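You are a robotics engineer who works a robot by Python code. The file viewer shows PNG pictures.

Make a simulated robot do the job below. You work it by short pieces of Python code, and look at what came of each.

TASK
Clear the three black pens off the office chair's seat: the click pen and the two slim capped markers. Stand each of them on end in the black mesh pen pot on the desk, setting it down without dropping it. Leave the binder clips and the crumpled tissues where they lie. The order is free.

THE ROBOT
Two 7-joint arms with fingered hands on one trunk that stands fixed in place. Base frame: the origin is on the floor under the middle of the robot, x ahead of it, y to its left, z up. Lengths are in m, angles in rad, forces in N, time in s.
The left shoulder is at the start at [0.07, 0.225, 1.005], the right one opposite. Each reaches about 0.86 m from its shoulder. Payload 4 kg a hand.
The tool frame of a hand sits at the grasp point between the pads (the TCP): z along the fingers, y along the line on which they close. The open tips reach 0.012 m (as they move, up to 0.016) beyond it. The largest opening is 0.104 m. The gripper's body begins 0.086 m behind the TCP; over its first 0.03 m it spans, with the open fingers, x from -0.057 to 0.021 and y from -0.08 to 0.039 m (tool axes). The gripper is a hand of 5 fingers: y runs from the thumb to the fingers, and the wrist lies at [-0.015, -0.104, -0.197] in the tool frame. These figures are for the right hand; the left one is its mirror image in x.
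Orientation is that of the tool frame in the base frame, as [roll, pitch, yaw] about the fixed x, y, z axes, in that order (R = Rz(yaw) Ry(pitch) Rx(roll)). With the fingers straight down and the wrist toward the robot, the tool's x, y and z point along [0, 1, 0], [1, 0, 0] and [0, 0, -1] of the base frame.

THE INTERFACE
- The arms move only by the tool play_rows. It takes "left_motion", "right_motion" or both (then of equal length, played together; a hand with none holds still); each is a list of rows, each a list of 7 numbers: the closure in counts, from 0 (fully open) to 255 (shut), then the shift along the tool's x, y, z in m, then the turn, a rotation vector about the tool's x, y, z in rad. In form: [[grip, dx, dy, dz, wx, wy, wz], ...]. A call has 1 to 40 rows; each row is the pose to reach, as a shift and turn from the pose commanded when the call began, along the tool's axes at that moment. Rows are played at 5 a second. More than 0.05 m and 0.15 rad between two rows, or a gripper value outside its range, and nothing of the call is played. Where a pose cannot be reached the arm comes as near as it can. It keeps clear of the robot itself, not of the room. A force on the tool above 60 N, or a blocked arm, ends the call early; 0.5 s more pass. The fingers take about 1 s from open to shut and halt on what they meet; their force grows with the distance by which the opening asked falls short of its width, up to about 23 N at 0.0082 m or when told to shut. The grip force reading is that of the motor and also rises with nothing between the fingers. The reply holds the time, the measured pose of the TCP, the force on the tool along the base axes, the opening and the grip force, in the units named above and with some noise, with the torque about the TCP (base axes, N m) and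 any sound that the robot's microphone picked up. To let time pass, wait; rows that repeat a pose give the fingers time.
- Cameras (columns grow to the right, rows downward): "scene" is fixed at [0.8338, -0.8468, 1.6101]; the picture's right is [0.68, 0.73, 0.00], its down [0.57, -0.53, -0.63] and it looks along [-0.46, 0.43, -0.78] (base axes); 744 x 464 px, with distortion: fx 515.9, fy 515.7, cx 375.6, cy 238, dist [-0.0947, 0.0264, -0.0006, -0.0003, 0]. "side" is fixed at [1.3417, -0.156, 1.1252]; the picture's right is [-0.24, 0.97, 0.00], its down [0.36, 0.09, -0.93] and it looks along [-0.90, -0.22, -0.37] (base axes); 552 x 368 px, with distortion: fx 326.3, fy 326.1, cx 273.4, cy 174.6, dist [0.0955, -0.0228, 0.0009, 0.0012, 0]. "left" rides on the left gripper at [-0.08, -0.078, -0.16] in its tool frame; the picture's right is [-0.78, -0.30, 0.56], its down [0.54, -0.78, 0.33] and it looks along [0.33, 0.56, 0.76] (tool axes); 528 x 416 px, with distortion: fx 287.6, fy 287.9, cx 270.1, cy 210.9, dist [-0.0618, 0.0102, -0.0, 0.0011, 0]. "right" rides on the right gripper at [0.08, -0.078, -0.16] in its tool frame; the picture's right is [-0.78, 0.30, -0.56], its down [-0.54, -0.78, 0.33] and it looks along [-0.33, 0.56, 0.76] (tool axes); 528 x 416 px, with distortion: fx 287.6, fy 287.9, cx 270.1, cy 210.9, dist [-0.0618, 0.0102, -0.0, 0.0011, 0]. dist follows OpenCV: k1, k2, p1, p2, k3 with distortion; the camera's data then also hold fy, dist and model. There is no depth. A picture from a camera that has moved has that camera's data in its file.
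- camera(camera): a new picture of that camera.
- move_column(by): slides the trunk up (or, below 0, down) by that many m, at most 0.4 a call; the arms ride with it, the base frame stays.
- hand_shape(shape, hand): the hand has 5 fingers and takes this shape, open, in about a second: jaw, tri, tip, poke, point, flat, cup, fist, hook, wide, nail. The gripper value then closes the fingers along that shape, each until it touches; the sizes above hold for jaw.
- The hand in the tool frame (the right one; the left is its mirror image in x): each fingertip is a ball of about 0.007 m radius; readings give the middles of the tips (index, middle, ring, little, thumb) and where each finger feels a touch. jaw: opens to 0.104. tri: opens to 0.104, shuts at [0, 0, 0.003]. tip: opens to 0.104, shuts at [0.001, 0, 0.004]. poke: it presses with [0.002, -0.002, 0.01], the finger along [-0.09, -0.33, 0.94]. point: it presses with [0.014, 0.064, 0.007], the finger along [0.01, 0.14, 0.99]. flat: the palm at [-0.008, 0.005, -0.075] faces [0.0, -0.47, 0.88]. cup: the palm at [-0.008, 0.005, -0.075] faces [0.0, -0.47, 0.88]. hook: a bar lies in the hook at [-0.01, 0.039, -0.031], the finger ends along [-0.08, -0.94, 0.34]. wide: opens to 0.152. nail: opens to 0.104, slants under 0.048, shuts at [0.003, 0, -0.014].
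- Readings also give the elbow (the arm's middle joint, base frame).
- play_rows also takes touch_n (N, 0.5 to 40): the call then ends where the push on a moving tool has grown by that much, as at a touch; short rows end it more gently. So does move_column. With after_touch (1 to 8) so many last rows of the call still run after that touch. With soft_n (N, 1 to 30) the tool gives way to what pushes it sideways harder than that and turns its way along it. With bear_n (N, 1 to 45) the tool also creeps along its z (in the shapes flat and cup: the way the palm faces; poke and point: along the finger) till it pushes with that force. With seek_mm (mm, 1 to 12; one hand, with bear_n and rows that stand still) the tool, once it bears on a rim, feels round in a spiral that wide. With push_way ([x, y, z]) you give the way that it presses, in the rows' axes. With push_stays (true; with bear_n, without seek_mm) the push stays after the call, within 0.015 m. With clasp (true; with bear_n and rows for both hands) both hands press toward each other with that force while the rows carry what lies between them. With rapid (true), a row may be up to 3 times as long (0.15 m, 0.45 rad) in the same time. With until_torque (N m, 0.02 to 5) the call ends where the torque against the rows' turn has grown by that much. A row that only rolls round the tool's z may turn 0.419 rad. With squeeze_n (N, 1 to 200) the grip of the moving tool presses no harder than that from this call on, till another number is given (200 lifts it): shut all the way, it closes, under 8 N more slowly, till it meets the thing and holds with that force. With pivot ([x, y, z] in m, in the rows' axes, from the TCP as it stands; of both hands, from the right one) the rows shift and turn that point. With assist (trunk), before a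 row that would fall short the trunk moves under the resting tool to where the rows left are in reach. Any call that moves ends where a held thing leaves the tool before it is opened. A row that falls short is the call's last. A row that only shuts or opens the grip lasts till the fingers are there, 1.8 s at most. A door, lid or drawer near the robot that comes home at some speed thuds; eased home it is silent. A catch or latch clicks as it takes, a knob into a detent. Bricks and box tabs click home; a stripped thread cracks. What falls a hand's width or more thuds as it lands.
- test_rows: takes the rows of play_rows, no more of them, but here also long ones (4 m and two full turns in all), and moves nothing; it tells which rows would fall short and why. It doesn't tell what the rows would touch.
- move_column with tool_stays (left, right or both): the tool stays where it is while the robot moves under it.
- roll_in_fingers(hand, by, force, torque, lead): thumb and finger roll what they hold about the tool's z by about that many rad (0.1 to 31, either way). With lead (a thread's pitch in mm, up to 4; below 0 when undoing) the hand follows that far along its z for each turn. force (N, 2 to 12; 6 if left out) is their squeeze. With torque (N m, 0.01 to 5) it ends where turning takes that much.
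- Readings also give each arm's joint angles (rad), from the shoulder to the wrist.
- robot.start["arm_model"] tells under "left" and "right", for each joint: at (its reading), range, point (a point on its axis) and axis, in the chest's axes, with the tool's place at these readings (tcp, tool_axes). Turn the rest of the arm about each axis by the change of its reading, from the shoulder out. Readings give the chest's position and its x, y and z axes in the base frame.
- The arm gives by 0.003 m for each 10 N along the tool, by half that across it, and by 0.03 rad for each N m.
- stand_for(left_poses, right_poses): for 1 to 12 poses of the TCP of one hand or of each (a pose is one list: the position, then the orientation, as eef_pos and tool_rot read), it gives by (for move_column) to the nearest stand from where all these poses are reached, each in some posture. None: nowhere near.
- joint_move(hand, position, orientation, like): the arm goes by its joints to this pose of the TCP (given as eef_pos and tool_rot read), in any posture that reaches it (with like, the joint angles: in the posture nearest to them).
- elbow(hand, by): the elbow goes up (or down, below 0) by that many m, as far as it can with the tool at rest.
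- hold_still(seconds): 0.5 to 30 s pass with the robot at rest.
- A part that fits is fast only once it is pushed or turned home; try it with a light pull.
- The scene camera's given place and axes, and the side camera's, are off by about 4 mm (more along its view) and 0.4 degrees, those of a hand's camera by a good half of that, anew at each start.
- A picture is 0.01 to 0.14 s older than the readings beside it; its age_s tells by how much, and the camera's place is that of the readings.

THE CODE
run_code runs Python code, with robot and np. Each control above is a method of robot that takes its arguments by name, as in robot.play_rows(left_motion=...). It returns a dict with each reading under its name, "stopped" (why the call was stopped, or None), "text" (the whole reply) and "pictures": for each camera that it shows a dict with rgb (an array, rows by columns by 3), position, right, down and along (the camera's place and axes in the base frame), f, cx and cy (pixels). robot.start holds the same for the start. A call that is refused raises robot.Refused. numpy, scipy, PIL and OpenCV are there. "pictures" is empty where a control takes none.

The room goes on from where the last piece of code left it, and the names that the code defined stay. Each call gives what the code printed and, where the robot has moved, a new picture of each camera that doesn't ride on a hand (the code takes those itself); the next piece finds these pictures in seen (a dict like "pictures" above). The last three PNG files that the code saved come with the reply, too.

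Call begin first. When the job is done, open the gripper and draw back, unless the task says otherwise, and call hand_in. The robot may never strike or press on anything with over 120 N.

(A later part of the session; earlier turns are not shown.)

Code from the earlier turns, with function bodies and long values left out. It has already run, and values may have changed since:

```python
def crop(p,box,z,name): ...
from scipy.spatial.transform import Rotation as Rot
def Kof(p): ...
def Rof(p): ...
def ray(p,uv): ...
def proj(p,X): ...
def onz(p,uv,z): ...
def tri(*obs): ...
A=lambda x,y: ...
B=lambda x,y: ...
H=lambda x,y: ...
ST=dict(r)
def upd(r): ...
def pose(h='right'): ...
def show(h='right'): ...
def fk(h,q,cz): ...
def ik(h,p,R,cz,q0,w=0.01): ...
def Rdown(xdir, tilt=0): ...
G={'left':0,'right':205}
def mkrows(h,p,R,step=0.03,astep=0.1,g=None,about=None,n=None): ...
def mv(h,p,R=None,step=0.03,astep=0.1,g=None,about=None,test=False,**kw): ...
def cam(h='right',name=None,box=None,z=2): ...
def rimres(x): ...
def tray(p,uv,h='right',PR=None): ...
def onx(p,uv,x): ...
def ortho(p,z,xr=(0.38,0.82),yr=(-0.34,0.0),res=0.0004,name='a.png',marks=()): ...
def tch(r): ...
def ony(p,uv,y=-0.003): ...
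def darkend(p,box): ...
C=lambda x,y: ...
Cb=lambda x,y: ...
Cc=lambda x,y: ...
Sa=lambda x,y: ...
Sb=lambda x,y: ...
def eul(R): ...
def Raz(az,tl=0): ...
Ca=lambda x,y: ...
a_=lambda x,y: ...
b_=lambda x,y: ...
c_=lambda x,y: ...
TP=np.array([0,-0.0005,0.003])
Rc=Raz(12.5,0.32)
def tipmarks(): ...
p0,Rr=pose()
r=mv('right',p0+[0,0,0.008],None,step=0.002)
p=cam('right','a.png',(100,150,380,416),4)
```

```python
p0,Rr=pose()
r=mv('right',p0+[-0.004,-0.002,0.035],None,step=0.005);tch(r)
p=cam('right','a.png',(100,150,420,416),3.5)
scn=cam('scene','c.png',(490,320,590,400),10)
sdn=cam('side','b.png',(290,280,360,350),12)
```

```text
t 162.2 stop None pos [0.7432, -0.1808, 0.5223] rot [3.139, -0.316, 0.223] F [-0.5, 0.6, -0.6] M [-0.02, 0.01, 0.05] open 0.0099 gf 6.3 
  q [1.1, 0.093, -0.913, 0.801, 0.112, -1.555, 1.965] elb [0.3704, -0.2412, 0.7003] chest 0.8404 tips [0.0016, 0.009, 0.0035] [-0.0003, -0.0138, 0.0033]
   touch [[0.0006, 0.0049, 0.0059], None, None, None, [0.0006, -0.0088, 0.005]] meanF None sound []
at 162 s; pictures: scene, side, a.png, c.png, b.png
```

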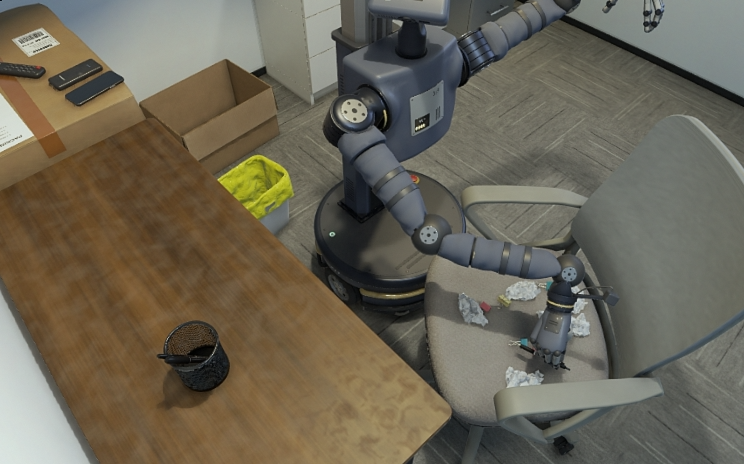

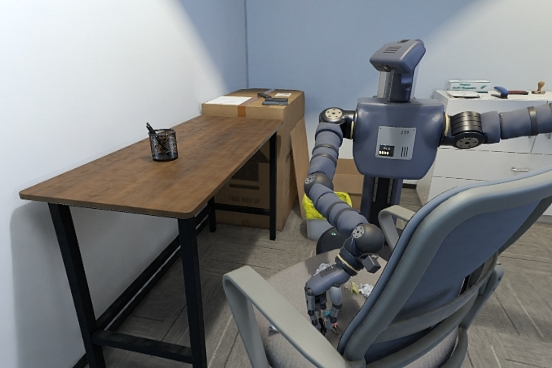

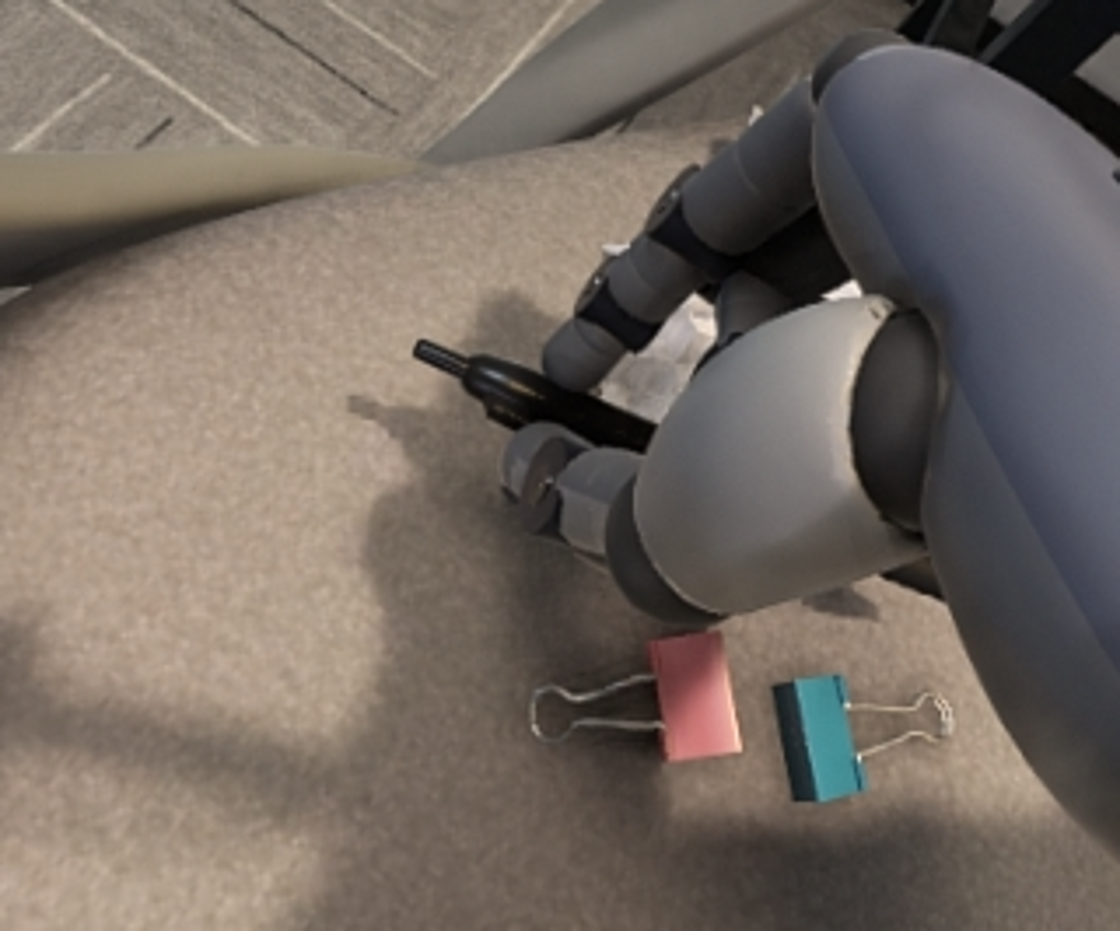

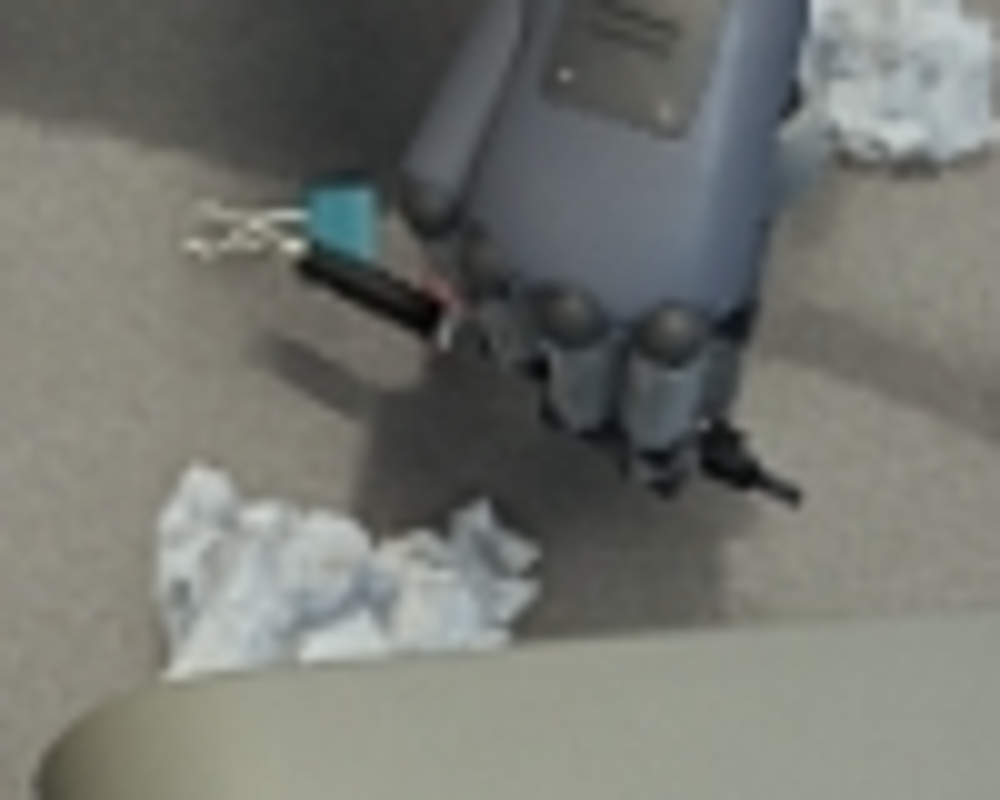

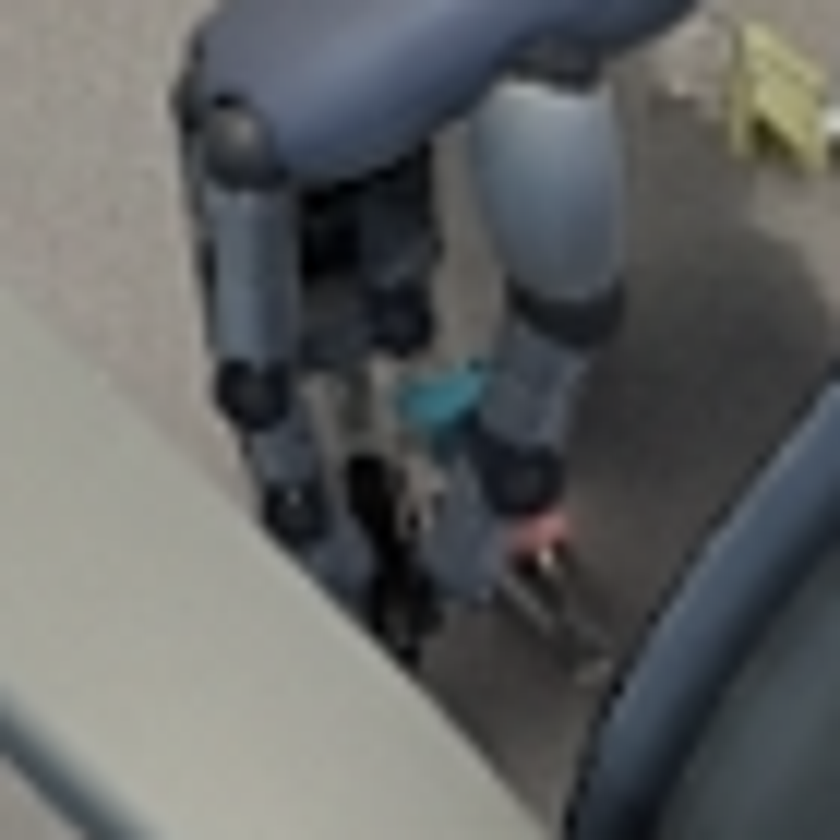

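```python
r=mv('right',(0.635,-0.185,0.522),Raz(48,0.32),about=TP,step=0.012,astep=0.05);tch(r)
r=upd(robot.move_column(by=0.13,tool_stays='right'));show();tch(r)
q,e=ik('right',np.array([0.588,-0.168,0.475]),Raz(88,0.32),0.97,np.array(ST['right_joint angles']));print(q,e,fk('right',q,0.97)[2][3])
r=mv('right',(0.588,-0.168,0.505),Raz(88,0.32),about=TP,step=0.008,astep=0.05);tch(r)
p=cam('right','a.png',(60,100,420,416),3)
scn=cam('scene','c.png',(450,290,570,400),8)
sdn=cam('side','b.png',(270,250,360,330),11)
```

```text
t 165.2 stop None pos [0.6333, -0.186, 0.5229] rot [3.141, -0.317, 0.835] F [0.7, -0.1, 0.1] M [-0.02, -0.02, 0.0] open 0.0079 gf 6.4 
  q [0.81, 0.56, -0.911, 1.676, 0.305, -1.487, 1.63] elb [0.2862, -0.3858, 0.6526] chest 0.8412 tips [0.0013, 0.0099, 0.0043] [0.0008, -0.0129, 0.0032]
   touch [[0.0007, 0.0054, 0.0059], None, None, None, [0.0011, -0.0074, 0.0051]] meanF None sound []
t 167.9 stop None pos [0.6334, -0.1854, 0.5216] rot [3.137, -0.316, 0.836] F [-0.4, -0.4, -0.1] M [0.02, 0.04, 0.01] open 0.0101 gf 6.2 
  q [0.681, 0.494, -1.018, 1.419, 0.148, -1.19, 1.742] elb [0.2665, -0.3655, 0.7422] chest 0.9696 tips [0.0011, 0.0086, 0.0042] [0.0008, -0.0125, 0.0027]
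   touch [[0.0007, 0.005, 0.0056], None, None, None, [-0.0002, -0.0083, 0.0053]] meanF None sound []
[ 0.748   0.6834 -1.2914  1.3934  0.5463 -0.5782  1.1649] 0.00015390375144573953 [ 0.2562 -0.4184  0.7774]
t 171.3 stop None pos [0.589, -0.1705, 0.5084] rot [3.136, -0.324, 1.537] F [0.1, -1.2, 0.5] M [-0.02, -0.01, 0.03] open 0.0102 gf 6.2 
  q [0.733, 0.723, -1.201, 1.496, 0.578, -0.668, 1.112] elb [0.2477, -0.4306, 0.7817] chest 0.9697 tips [0.0015, 0.0043, 0.0034] [0.0026, -0.0099, 0.0006]
   touch None meanF None sound []
at 172 s; pictures: scene, side, a.png, c.png, b.png
```

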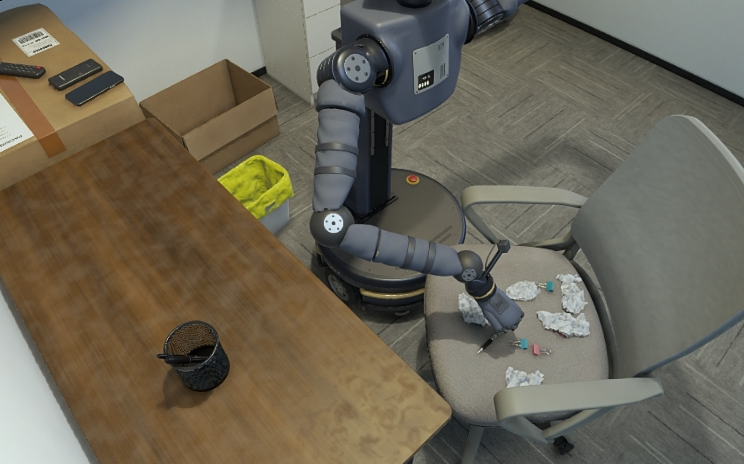

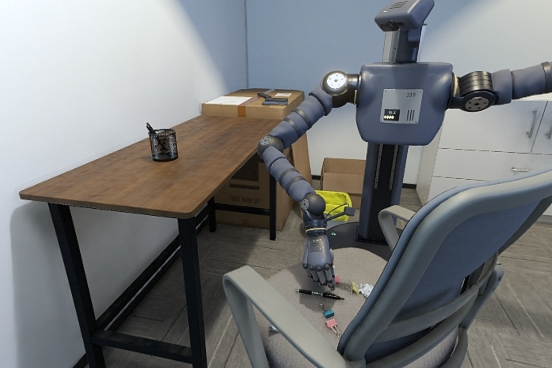

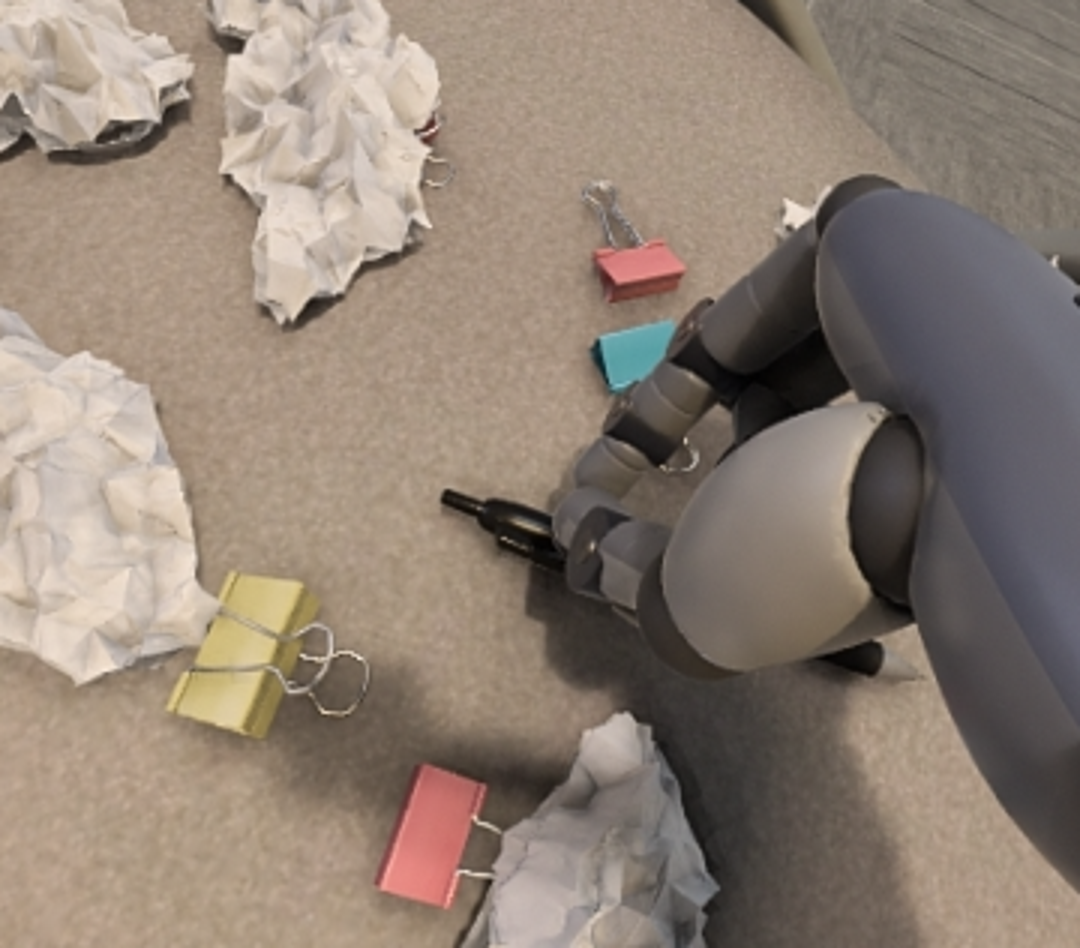

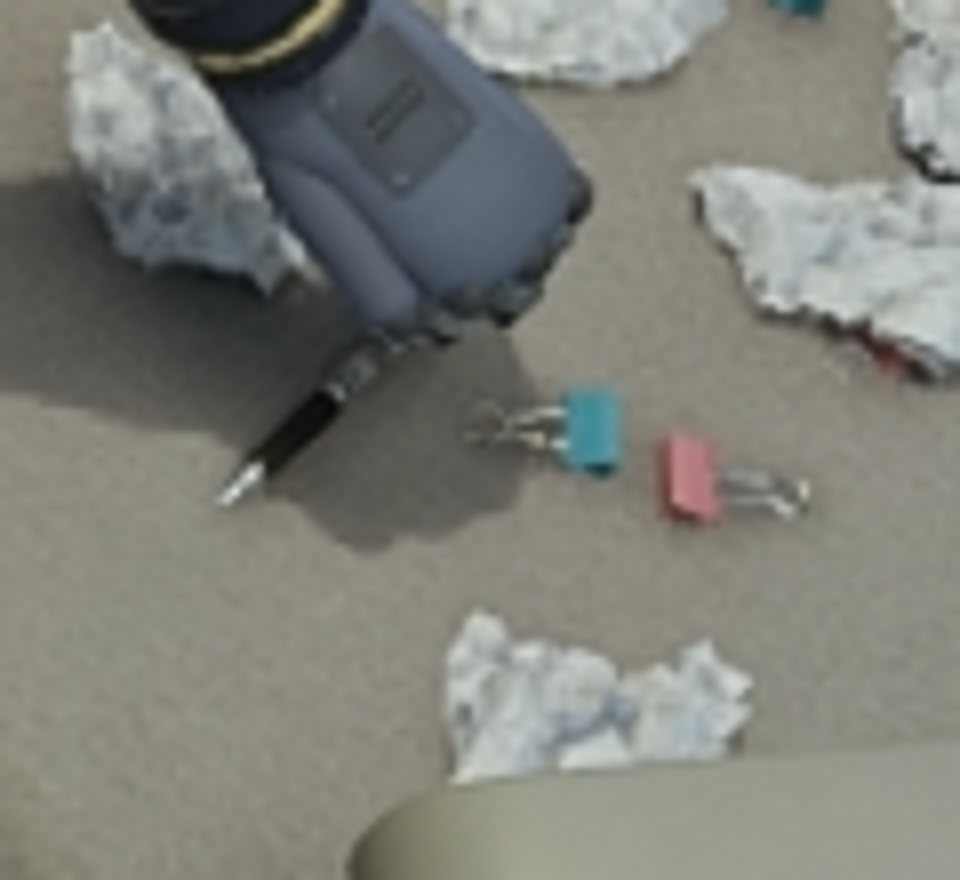

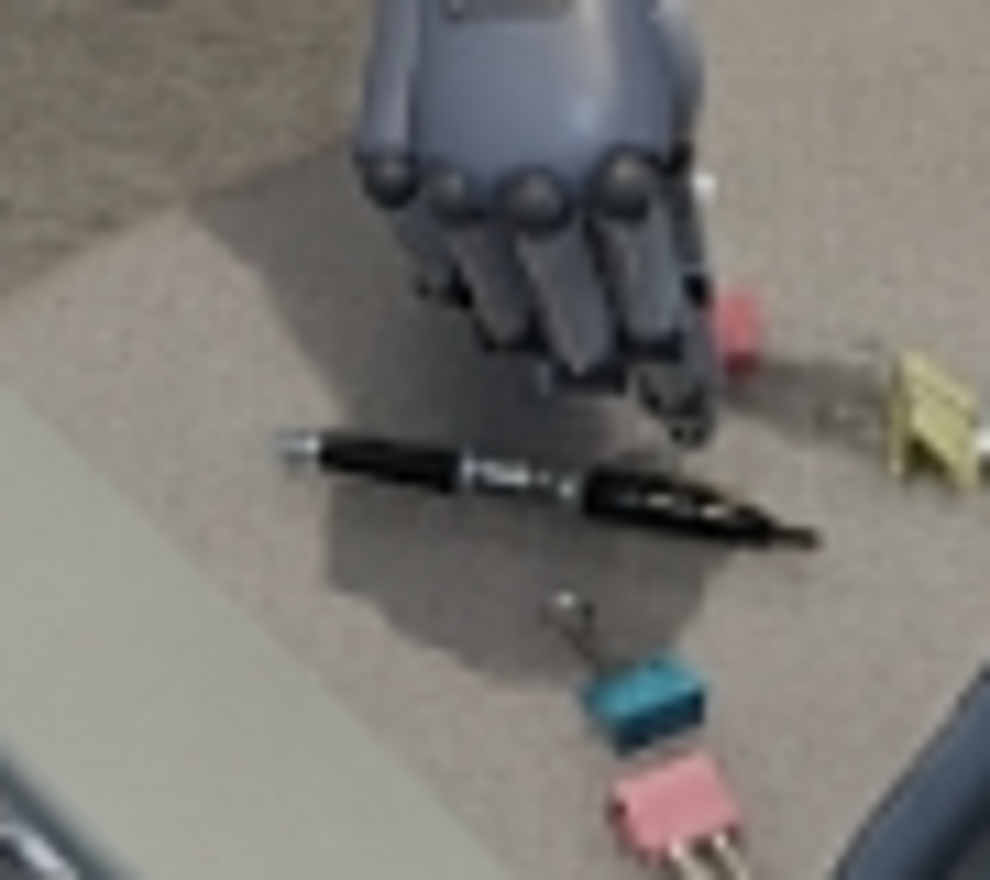

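```python
print([l for l in r['text'].split('\n') if not l.startswith(('left','right_','chest','trunk'))])
r=mv('right',(0.585,-0.23,0.55),Raz(88,0),step=0.012,astep=0.05,g=203)
r=upd(robot.hand_shape(shape='nail',hand='right'));show()
r=upd(robot.play_rows(right_motion=[[201,0,0,0,0,0,0]]*3));G['right']=201;show()
pd1=cam('right','a.png')
r=mv('right',(0.588,-0.265,0.495),Raz(88,0),step=0.01)
pd2=cam('right','b.png')
ortho(pd2,0.470,xr=(0.50,0.70),yr=(-0.31,-0.11),res=0.0002,name='c.png',marks=tipmarks())
```

```text
['time_s: 171.3', "right joints allow a turn about the tool's z of: [2.443, -0.349]"]
t 173.6 stop None pos [0.5849, -0.2306, 0.5526] rot [-3.139, 0.0, 1.538] F [-0.2, -0.4, -0.3] M [-0.02, 0.01, 0.0] open 0.0209 gf 0.0 
  q [0.838, 0.796, -1.234, 1.642, 0.503, -1.009, 1.045] elb [0.2567, -0.4489, 0.8117] chest 0.9696 tips [-0.0002, 0.0173, 0.0047] [0.0005, -0.0191, 0.0021]
t 174.5 stop None pos [0.5849, -0.2305, 0.5525] rot [-3.139, 0.0, 1.538] F [0.1, 0.0, 0.1] M [0.01, 0.01, -0.03] open 0.099 gf 0.1 
  q [0.838, 0.796, -1.234, 1.642, 0.503, -1.009, 1.045] elb [0.2567, -0.4489, 0.8117] chest 0.9697 tips [0.0, 0.059, 0.0026] [0.0001, -0.0584, 0.001]
t 176.8 stop None pos [0.5849, -0.2305, 0.5525] rot [-3.139, 0.0, 1.538] F [-0.1, 0.1, -0.2] M [0.0, 0.02, 0.0] open 0.0234 gf 0.2 
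  q [0.838, 0.796, -1.234, 1.642, 0.503, -1.009, 1.045] elb [0.2567, -0.4489, 0.8117] chest 0.9697 tips [0.0024, 0.0193, -0.0137] [0.0014, -0.0188, -0.0151]
t 178.7 stop None pos [0.5879, -0.2635, 0.4943] rot [-3.139, 0.0, 1.538] F [-0.2, 1.1, -0.4] M [-0.01, 0.0, 0.0] open 0.0235 gf 0.1 
  q [0.777, 0.787, -1.264, 1.471, 0.475, -0.819, 1.021] elb [0.2466, -0.4457, 0.7978] chest 0.9704 tips [0.0024, 0.0193, -0.0137] [0.0014, -0.0188, -0.0151]
at 179 s; pictures: scene, side, a.png, b.png, c.png
```

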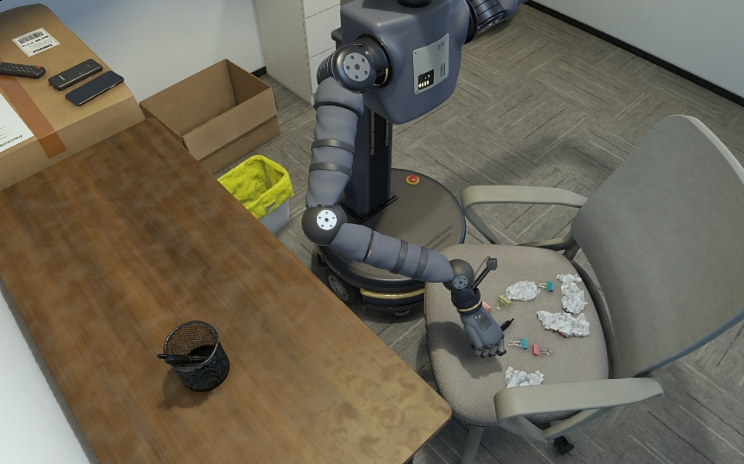

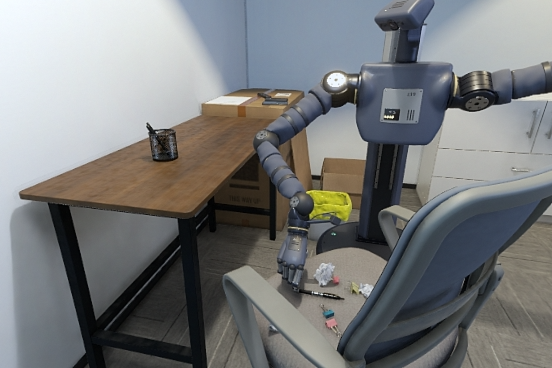

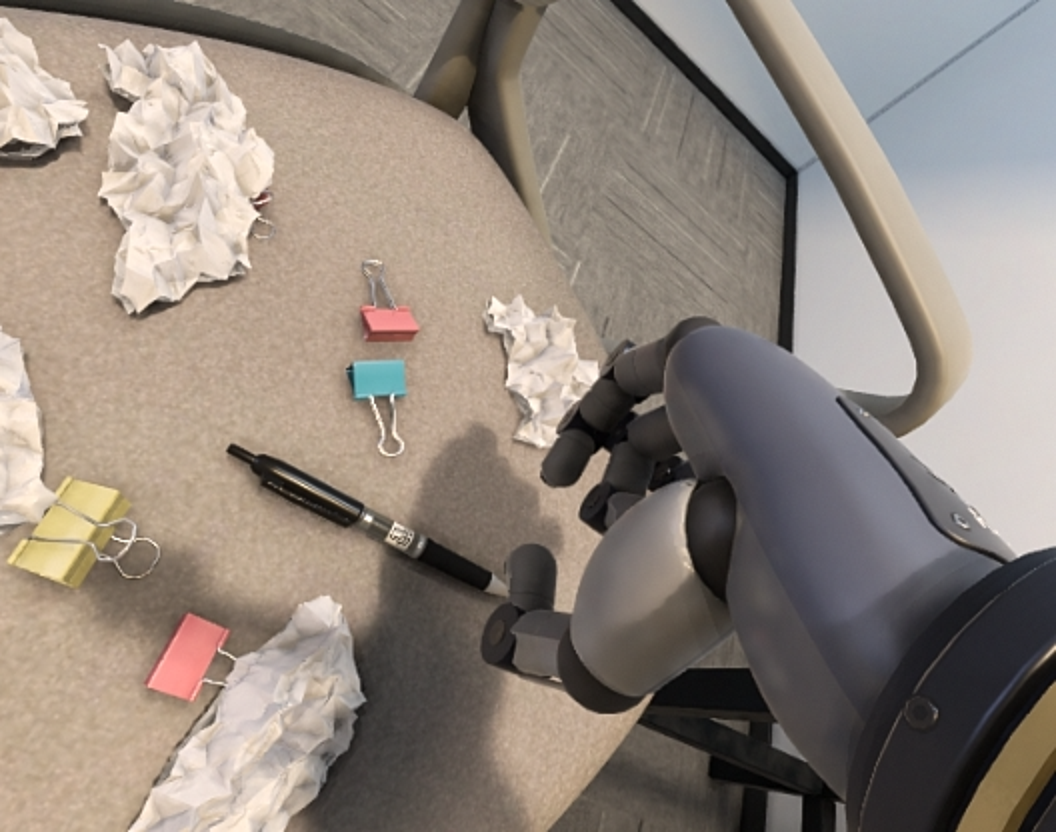

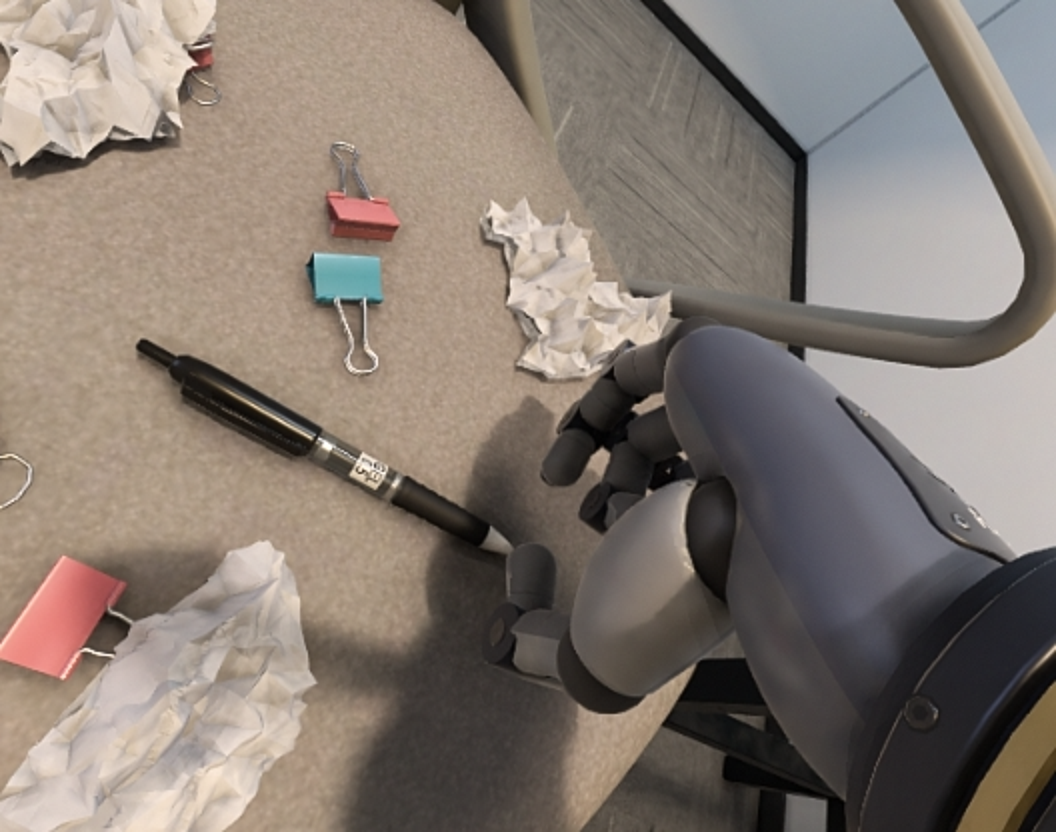

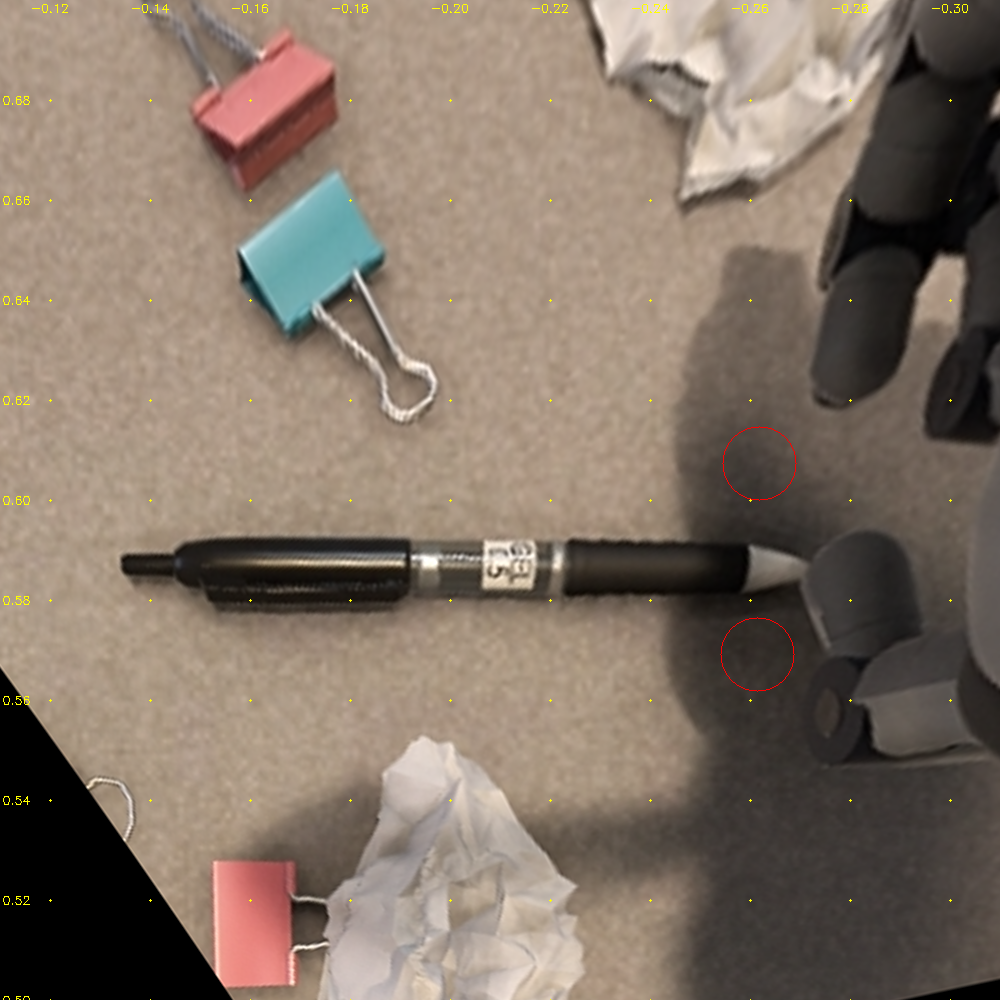

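```python
r=mv('right',(0.5868,-0.254,0.478),Raz(89.5,0),step=0.006,astep=0.02)
r=mv('right',(0.5868,-0.254,0.464),Raz(89.5,0),step=0.003,touch_n=2);tch(r)
r=upd(robot.play_rows(right_motion=[[201,0,0,0,0,0,0]]*7,bear_n=3));show();tch(r)
p=cam('right','a.png',(100,130,380,350),4)
ortho(p,0.470,xr=(0.52,0.65),yr=(-0.30,-0.12),res=0.0002,name='b.png',marks=tipmarks())
```

```text
t 179.9 stop None pos [0.5874, -0.2553, 0.4776] rot [-3.14, 0.001, 1.555] F [0.7, -0.3, 1.0] M [-0.01, 0.03, 0.01] open 0.0235 gf 0.1 
  q [0.757, 0.752, -1.267, 1.431, 0.449, -0.791, 1.021] elb [0.2504, -0.4378, 0.7905] chest 0.9704 tips [0.0024, 0.0193, -0.0137] [0.0014, -0.0188, -0.0151]
t 181.4 stop None pos [0.5878, -0.2539, 0.4626] rot [3.138, -0.006, 1.565] F [0.8, -0.7, 0.3] M [0.05, 0.02, 0.04] open 0.0235 gf 0.2 
  q [0.735, 0.733, -1.267, 1.389, 0.426, -0.745, 1.025] elb [0.2467, -0.434, 0.7797] chest 0.9704 tips [0.0024, 0.0193, -0.0137] [0.0014, -0.0188, -0.0151]
   touch None meanF None sound []
t 183.0 stop None pos [0.5861, -0.2525, 0.4566] rot [3.135, -0.005, 1.565] F [1.2, 0.7, 4.3] M [0.05, -0.01, 0.02] open 0.0233 gf 0.2 
  q [0.728, 0.723, -1.265, 1.37, 0.417, -0.731, 1.025] elb [0.2478, -0.4263, 0.7792] chest 0.9704 tips [0.0024, 0.0193, -0.0137] [0.0014, -0.0188, -0.0151]
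   touch [[0.0065, 0.0135, -0.007], None, None, None, [0.0008, -0.0198, -0.0082]] meanF [0.26, 0.01, 0.7] sound []
at 183 s; pictures: scene, side, a.png, b.png
```

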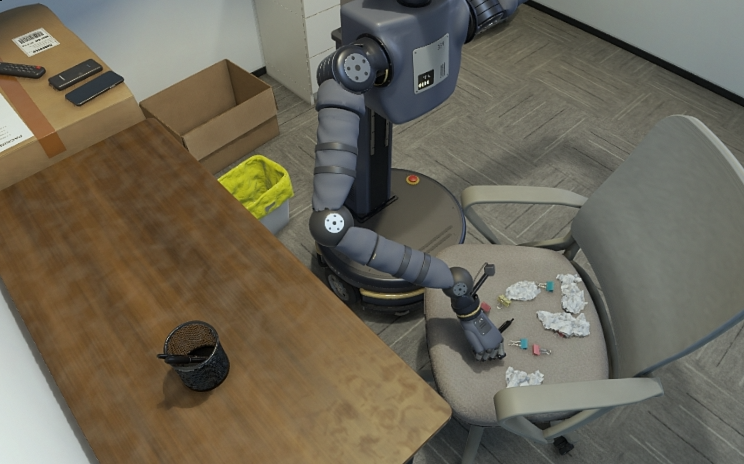

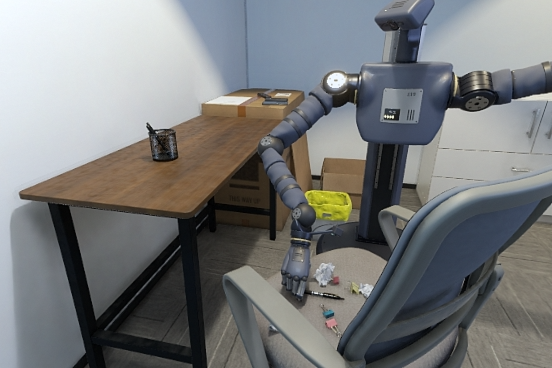

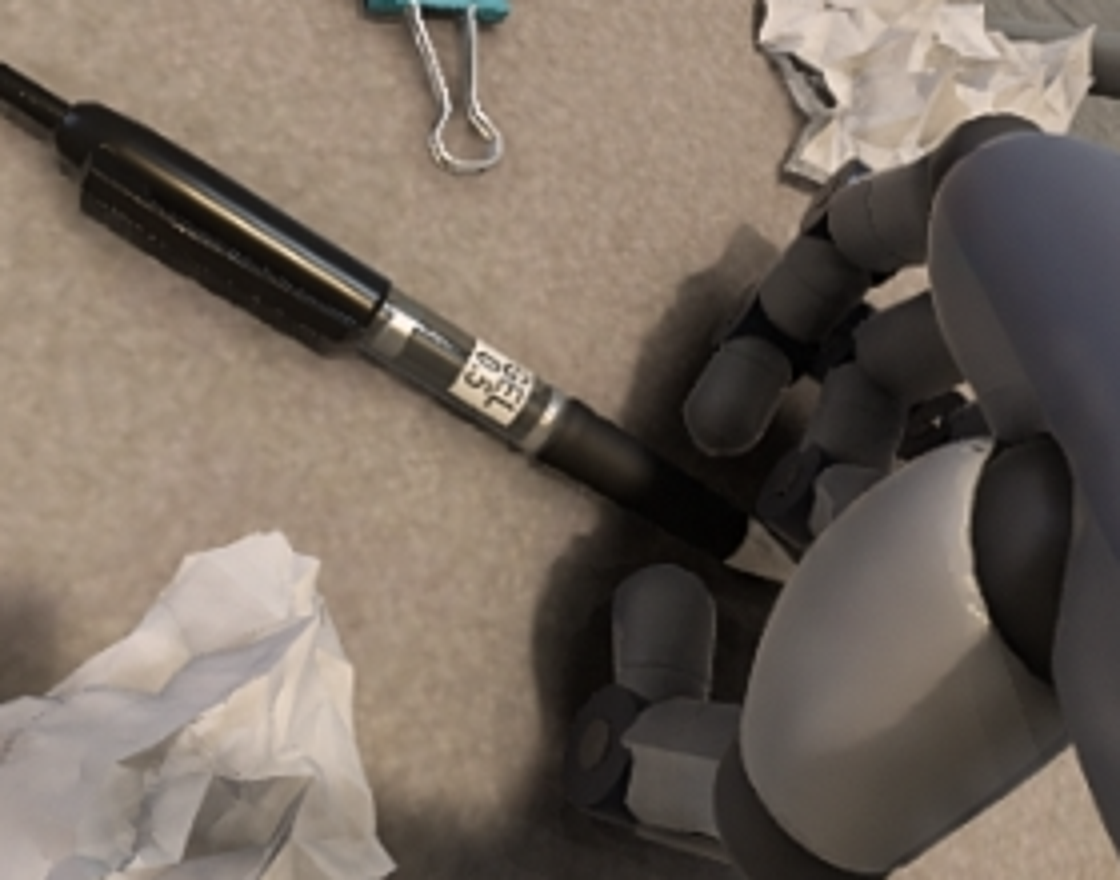

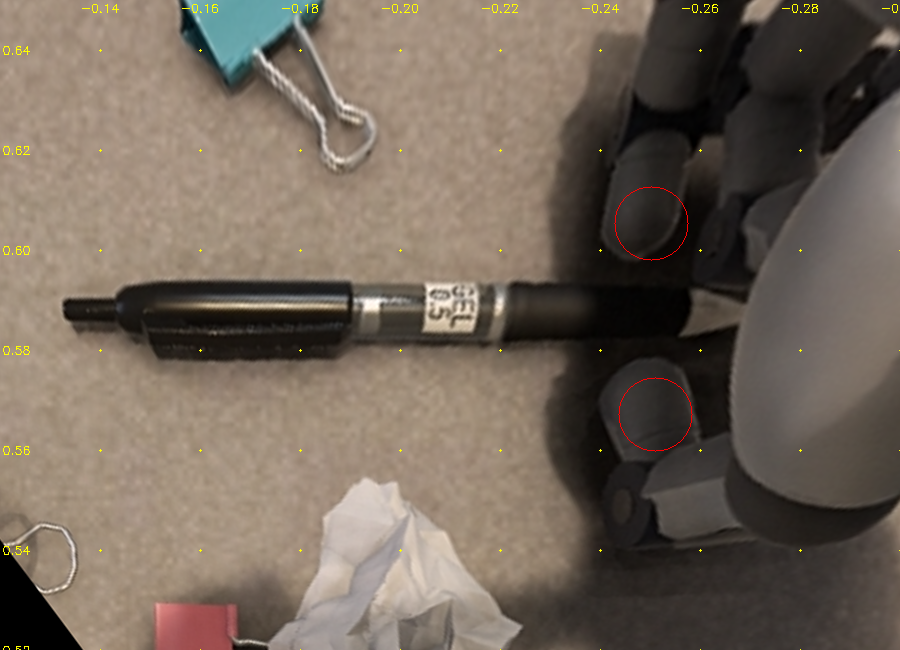

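```python
r=upd(robot.play_rows(right_motion=[[255,0,0,0,0,0,0]]*6,bear_n=3,squeeze_n=5));show();tch(r);G['right']=255
r=upd(robot.play_rows(right_motion=[[255,0,0,-0.005*i,0,0,0] for i in range(1,4)]+[[255,0,0,-0.015,0,0,0]]*2));show();tch(r)
p=cam('right','a.png',(30,110,380,350),3)
for i in range(3):
    r=upd(robot.hold_still(seconds=2));print(r['right_opening'],r['right_fingertips'][0],r['right_fingertips'][4]);tch(r)
p=cam('right','b.png',(30,110,380,350),3)
sdn=cam('side','c.png',(270,255,360,325),11)
```

```text
t 184.7 stop None pos [0.5857, -0.2529, 0.4569] rot [3.137, -0.004, 1.563] F [0.1, 0.2, 2.9] M [0.01, -0.02, -0.02] open 0.0075 gf 4.6 
  q [0.728, 0.724, -1.264, 1.374, 0.417, -0.735, 1.025] elb [0.2484, -0.429, 0.7817] chest 0.9704 tips [0.0038, 0.0094, -0.0145] [0.0038, -0.0128, -0.0159]
   touch [[0.0049, 0.0081, -0.0114], None, None, None, [0.0023, -0.0059, -0.0136]] meanF [0.73, 0.03, 2.98] sound []
t 185.9 stop None pos [0.5863, -0.2519, 0.4697] rot [3.138, -0.003, 1.563] F [-0.2, 0.6, -0.3] M [-0.01, -0.01, -0.03] open 0.0069 gf 4.7 
  q [0.738, 0.745, -1.257, 1.419, 0.433, -0.77, 1.019] elb [0.2454, -0.4344, 0.7863] chest 0.9704 tips [0.0038, 0.0094, -0.0145] [0.0026, -0.0117, -0.0159]
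   touch [[0.0032, 0.004, -0.013], None, None, None, [0.0018, -0.0062, -0.0139]] meanF [-0.07, -0.02, -0.5] sound []
0.0069 [0.0038, 0.0094, -0.0145] [0.0026, -0.0117, -0.0159]
   touch [[0.0041, 0.0042, -0.0131], None, None, None, [0.0015, -0.0062, -0.0147]] meanF [0.06, 0.04, -0.19] sound []
0.0069 [0.0038, 0.0094, -0.0145] [0.0026, -0.0117, -0.0159]
   touch [[0.0033, 0.0041, -0.0131], None, None, None, [0.0021, -0.0058, -0.0143]] meanF [0.12, -0.02, -0.06] sound []
0.0069 [0.0038, 0.0094, -0.0145] [0.0026, -0.0117, -0.0159]
   touch [[0.0032, 0.0033, -0.0131], None, None, None, [0.0017, -0.006, -0.0136]] meanF [0.1, -0.11, 0.0] sound []
at 192 s; pictures: scene, side, a.png, b.png, c.png
```

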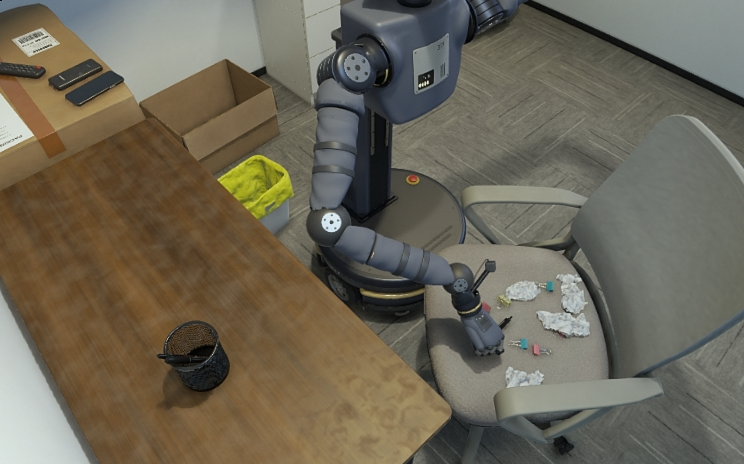

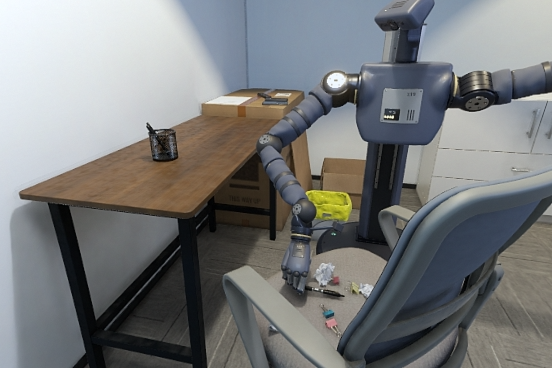

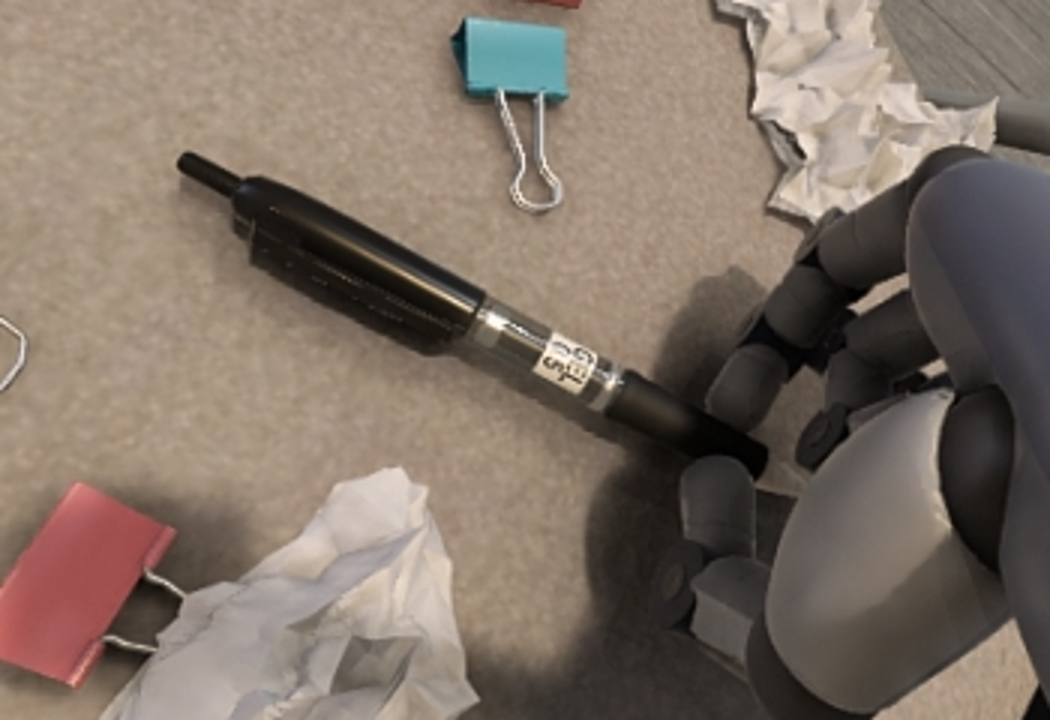

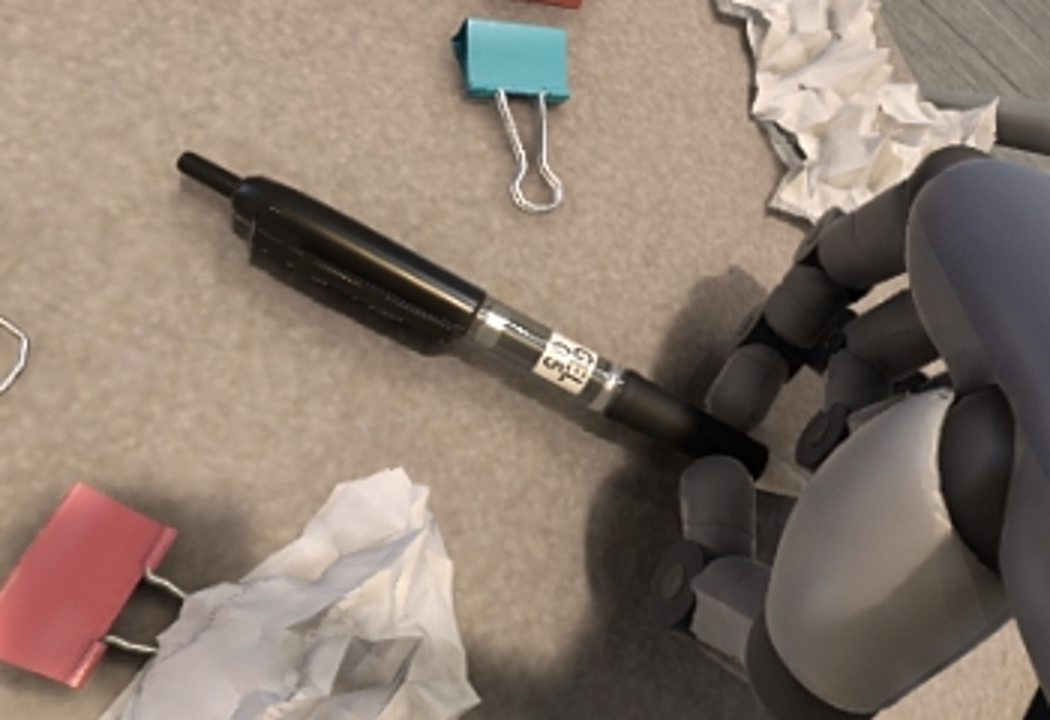

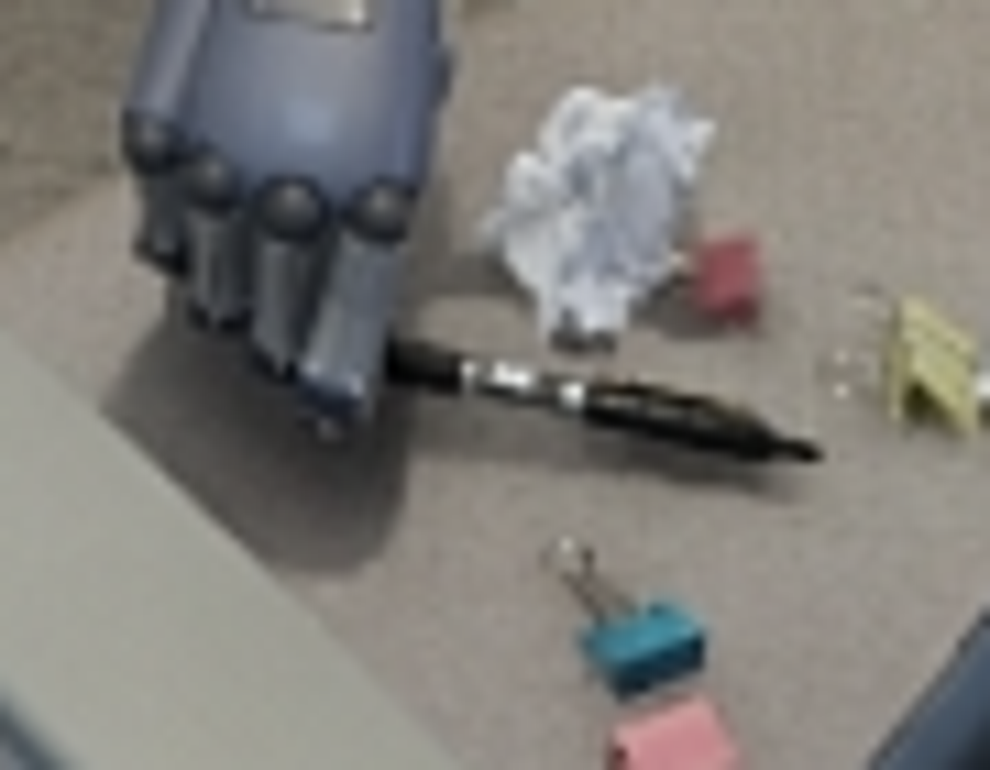

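```python
def mve(p,R,N,h='right',**kw):
    p0,R0_=pose(h);rv=Rot.from_matrix(R0_.T@R).as_rotvec();d=R0_.T@(np.array(p)-p0)
    us=[(1-np.cos(np.pi*i/N))/2 for i in range(1,N+1)]
    rows=[[G[h]]+list(map(float,d*u))+list(map(float,rv*u)) for u in us]
    r=upd(robot.play_rows(**{h+'_motion':rows},**kw));show(h);tch(r);return r
p0,Rr=pose()
r=mve(p0+[0,0,0.06],Rr,7)
r=mve((0.52,-0.32,0.86),Raz(90,-0.45),20)
p=cam('right','a.png',(30,110,380,350),3)
```

```text
t 193.8 stop None pos [0.5855, -0.2536, 0.5302] rot [3.138, -0.004, 1.563] F [0.0, 0.8, -0.1] M [0.0, 0.0, -0.02] open 0.0067 gf 5.0 
  q [0.796, 0.824, -1.22, 1.583, 0.517, -0.899, 0.983] elb [0.245, -0.4515, 0.8084] chest 0.9704 tips [0.0038, 0.0094, -0.0145] [0.0023, -0.0123, -0.0145]
   touch [[0.004, 0.0042, -0.0127], None, None, None, [0.0027, -0.0068, -0.0136]] meanF None sound []
t 198.0 stop None pos [0.5205, -0.3174, 0.8607] rot [3.139, 0.454, 1.575] F [-0.6, -0.7, -0.6] M [-0.02, -0.03, -0.04] open 0.0069 gf 5.1 
  q [1.377, 1.004, -1.082, 2.096, 0.84, -1.827, 0.675] elb [0.2611, -0.4945, 0.9435] chest 0.9703 tips [0.0038, 0.0094, -0.0145] [0.0023, -0.0123, -0.0145]
   touch [[0.0038, 0.0046, -0.0124], None, None, None, [0.0031, -0.0071, -0.0133]] meanF None sound []
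at 198 s; pictures: scene, side, a.png
```

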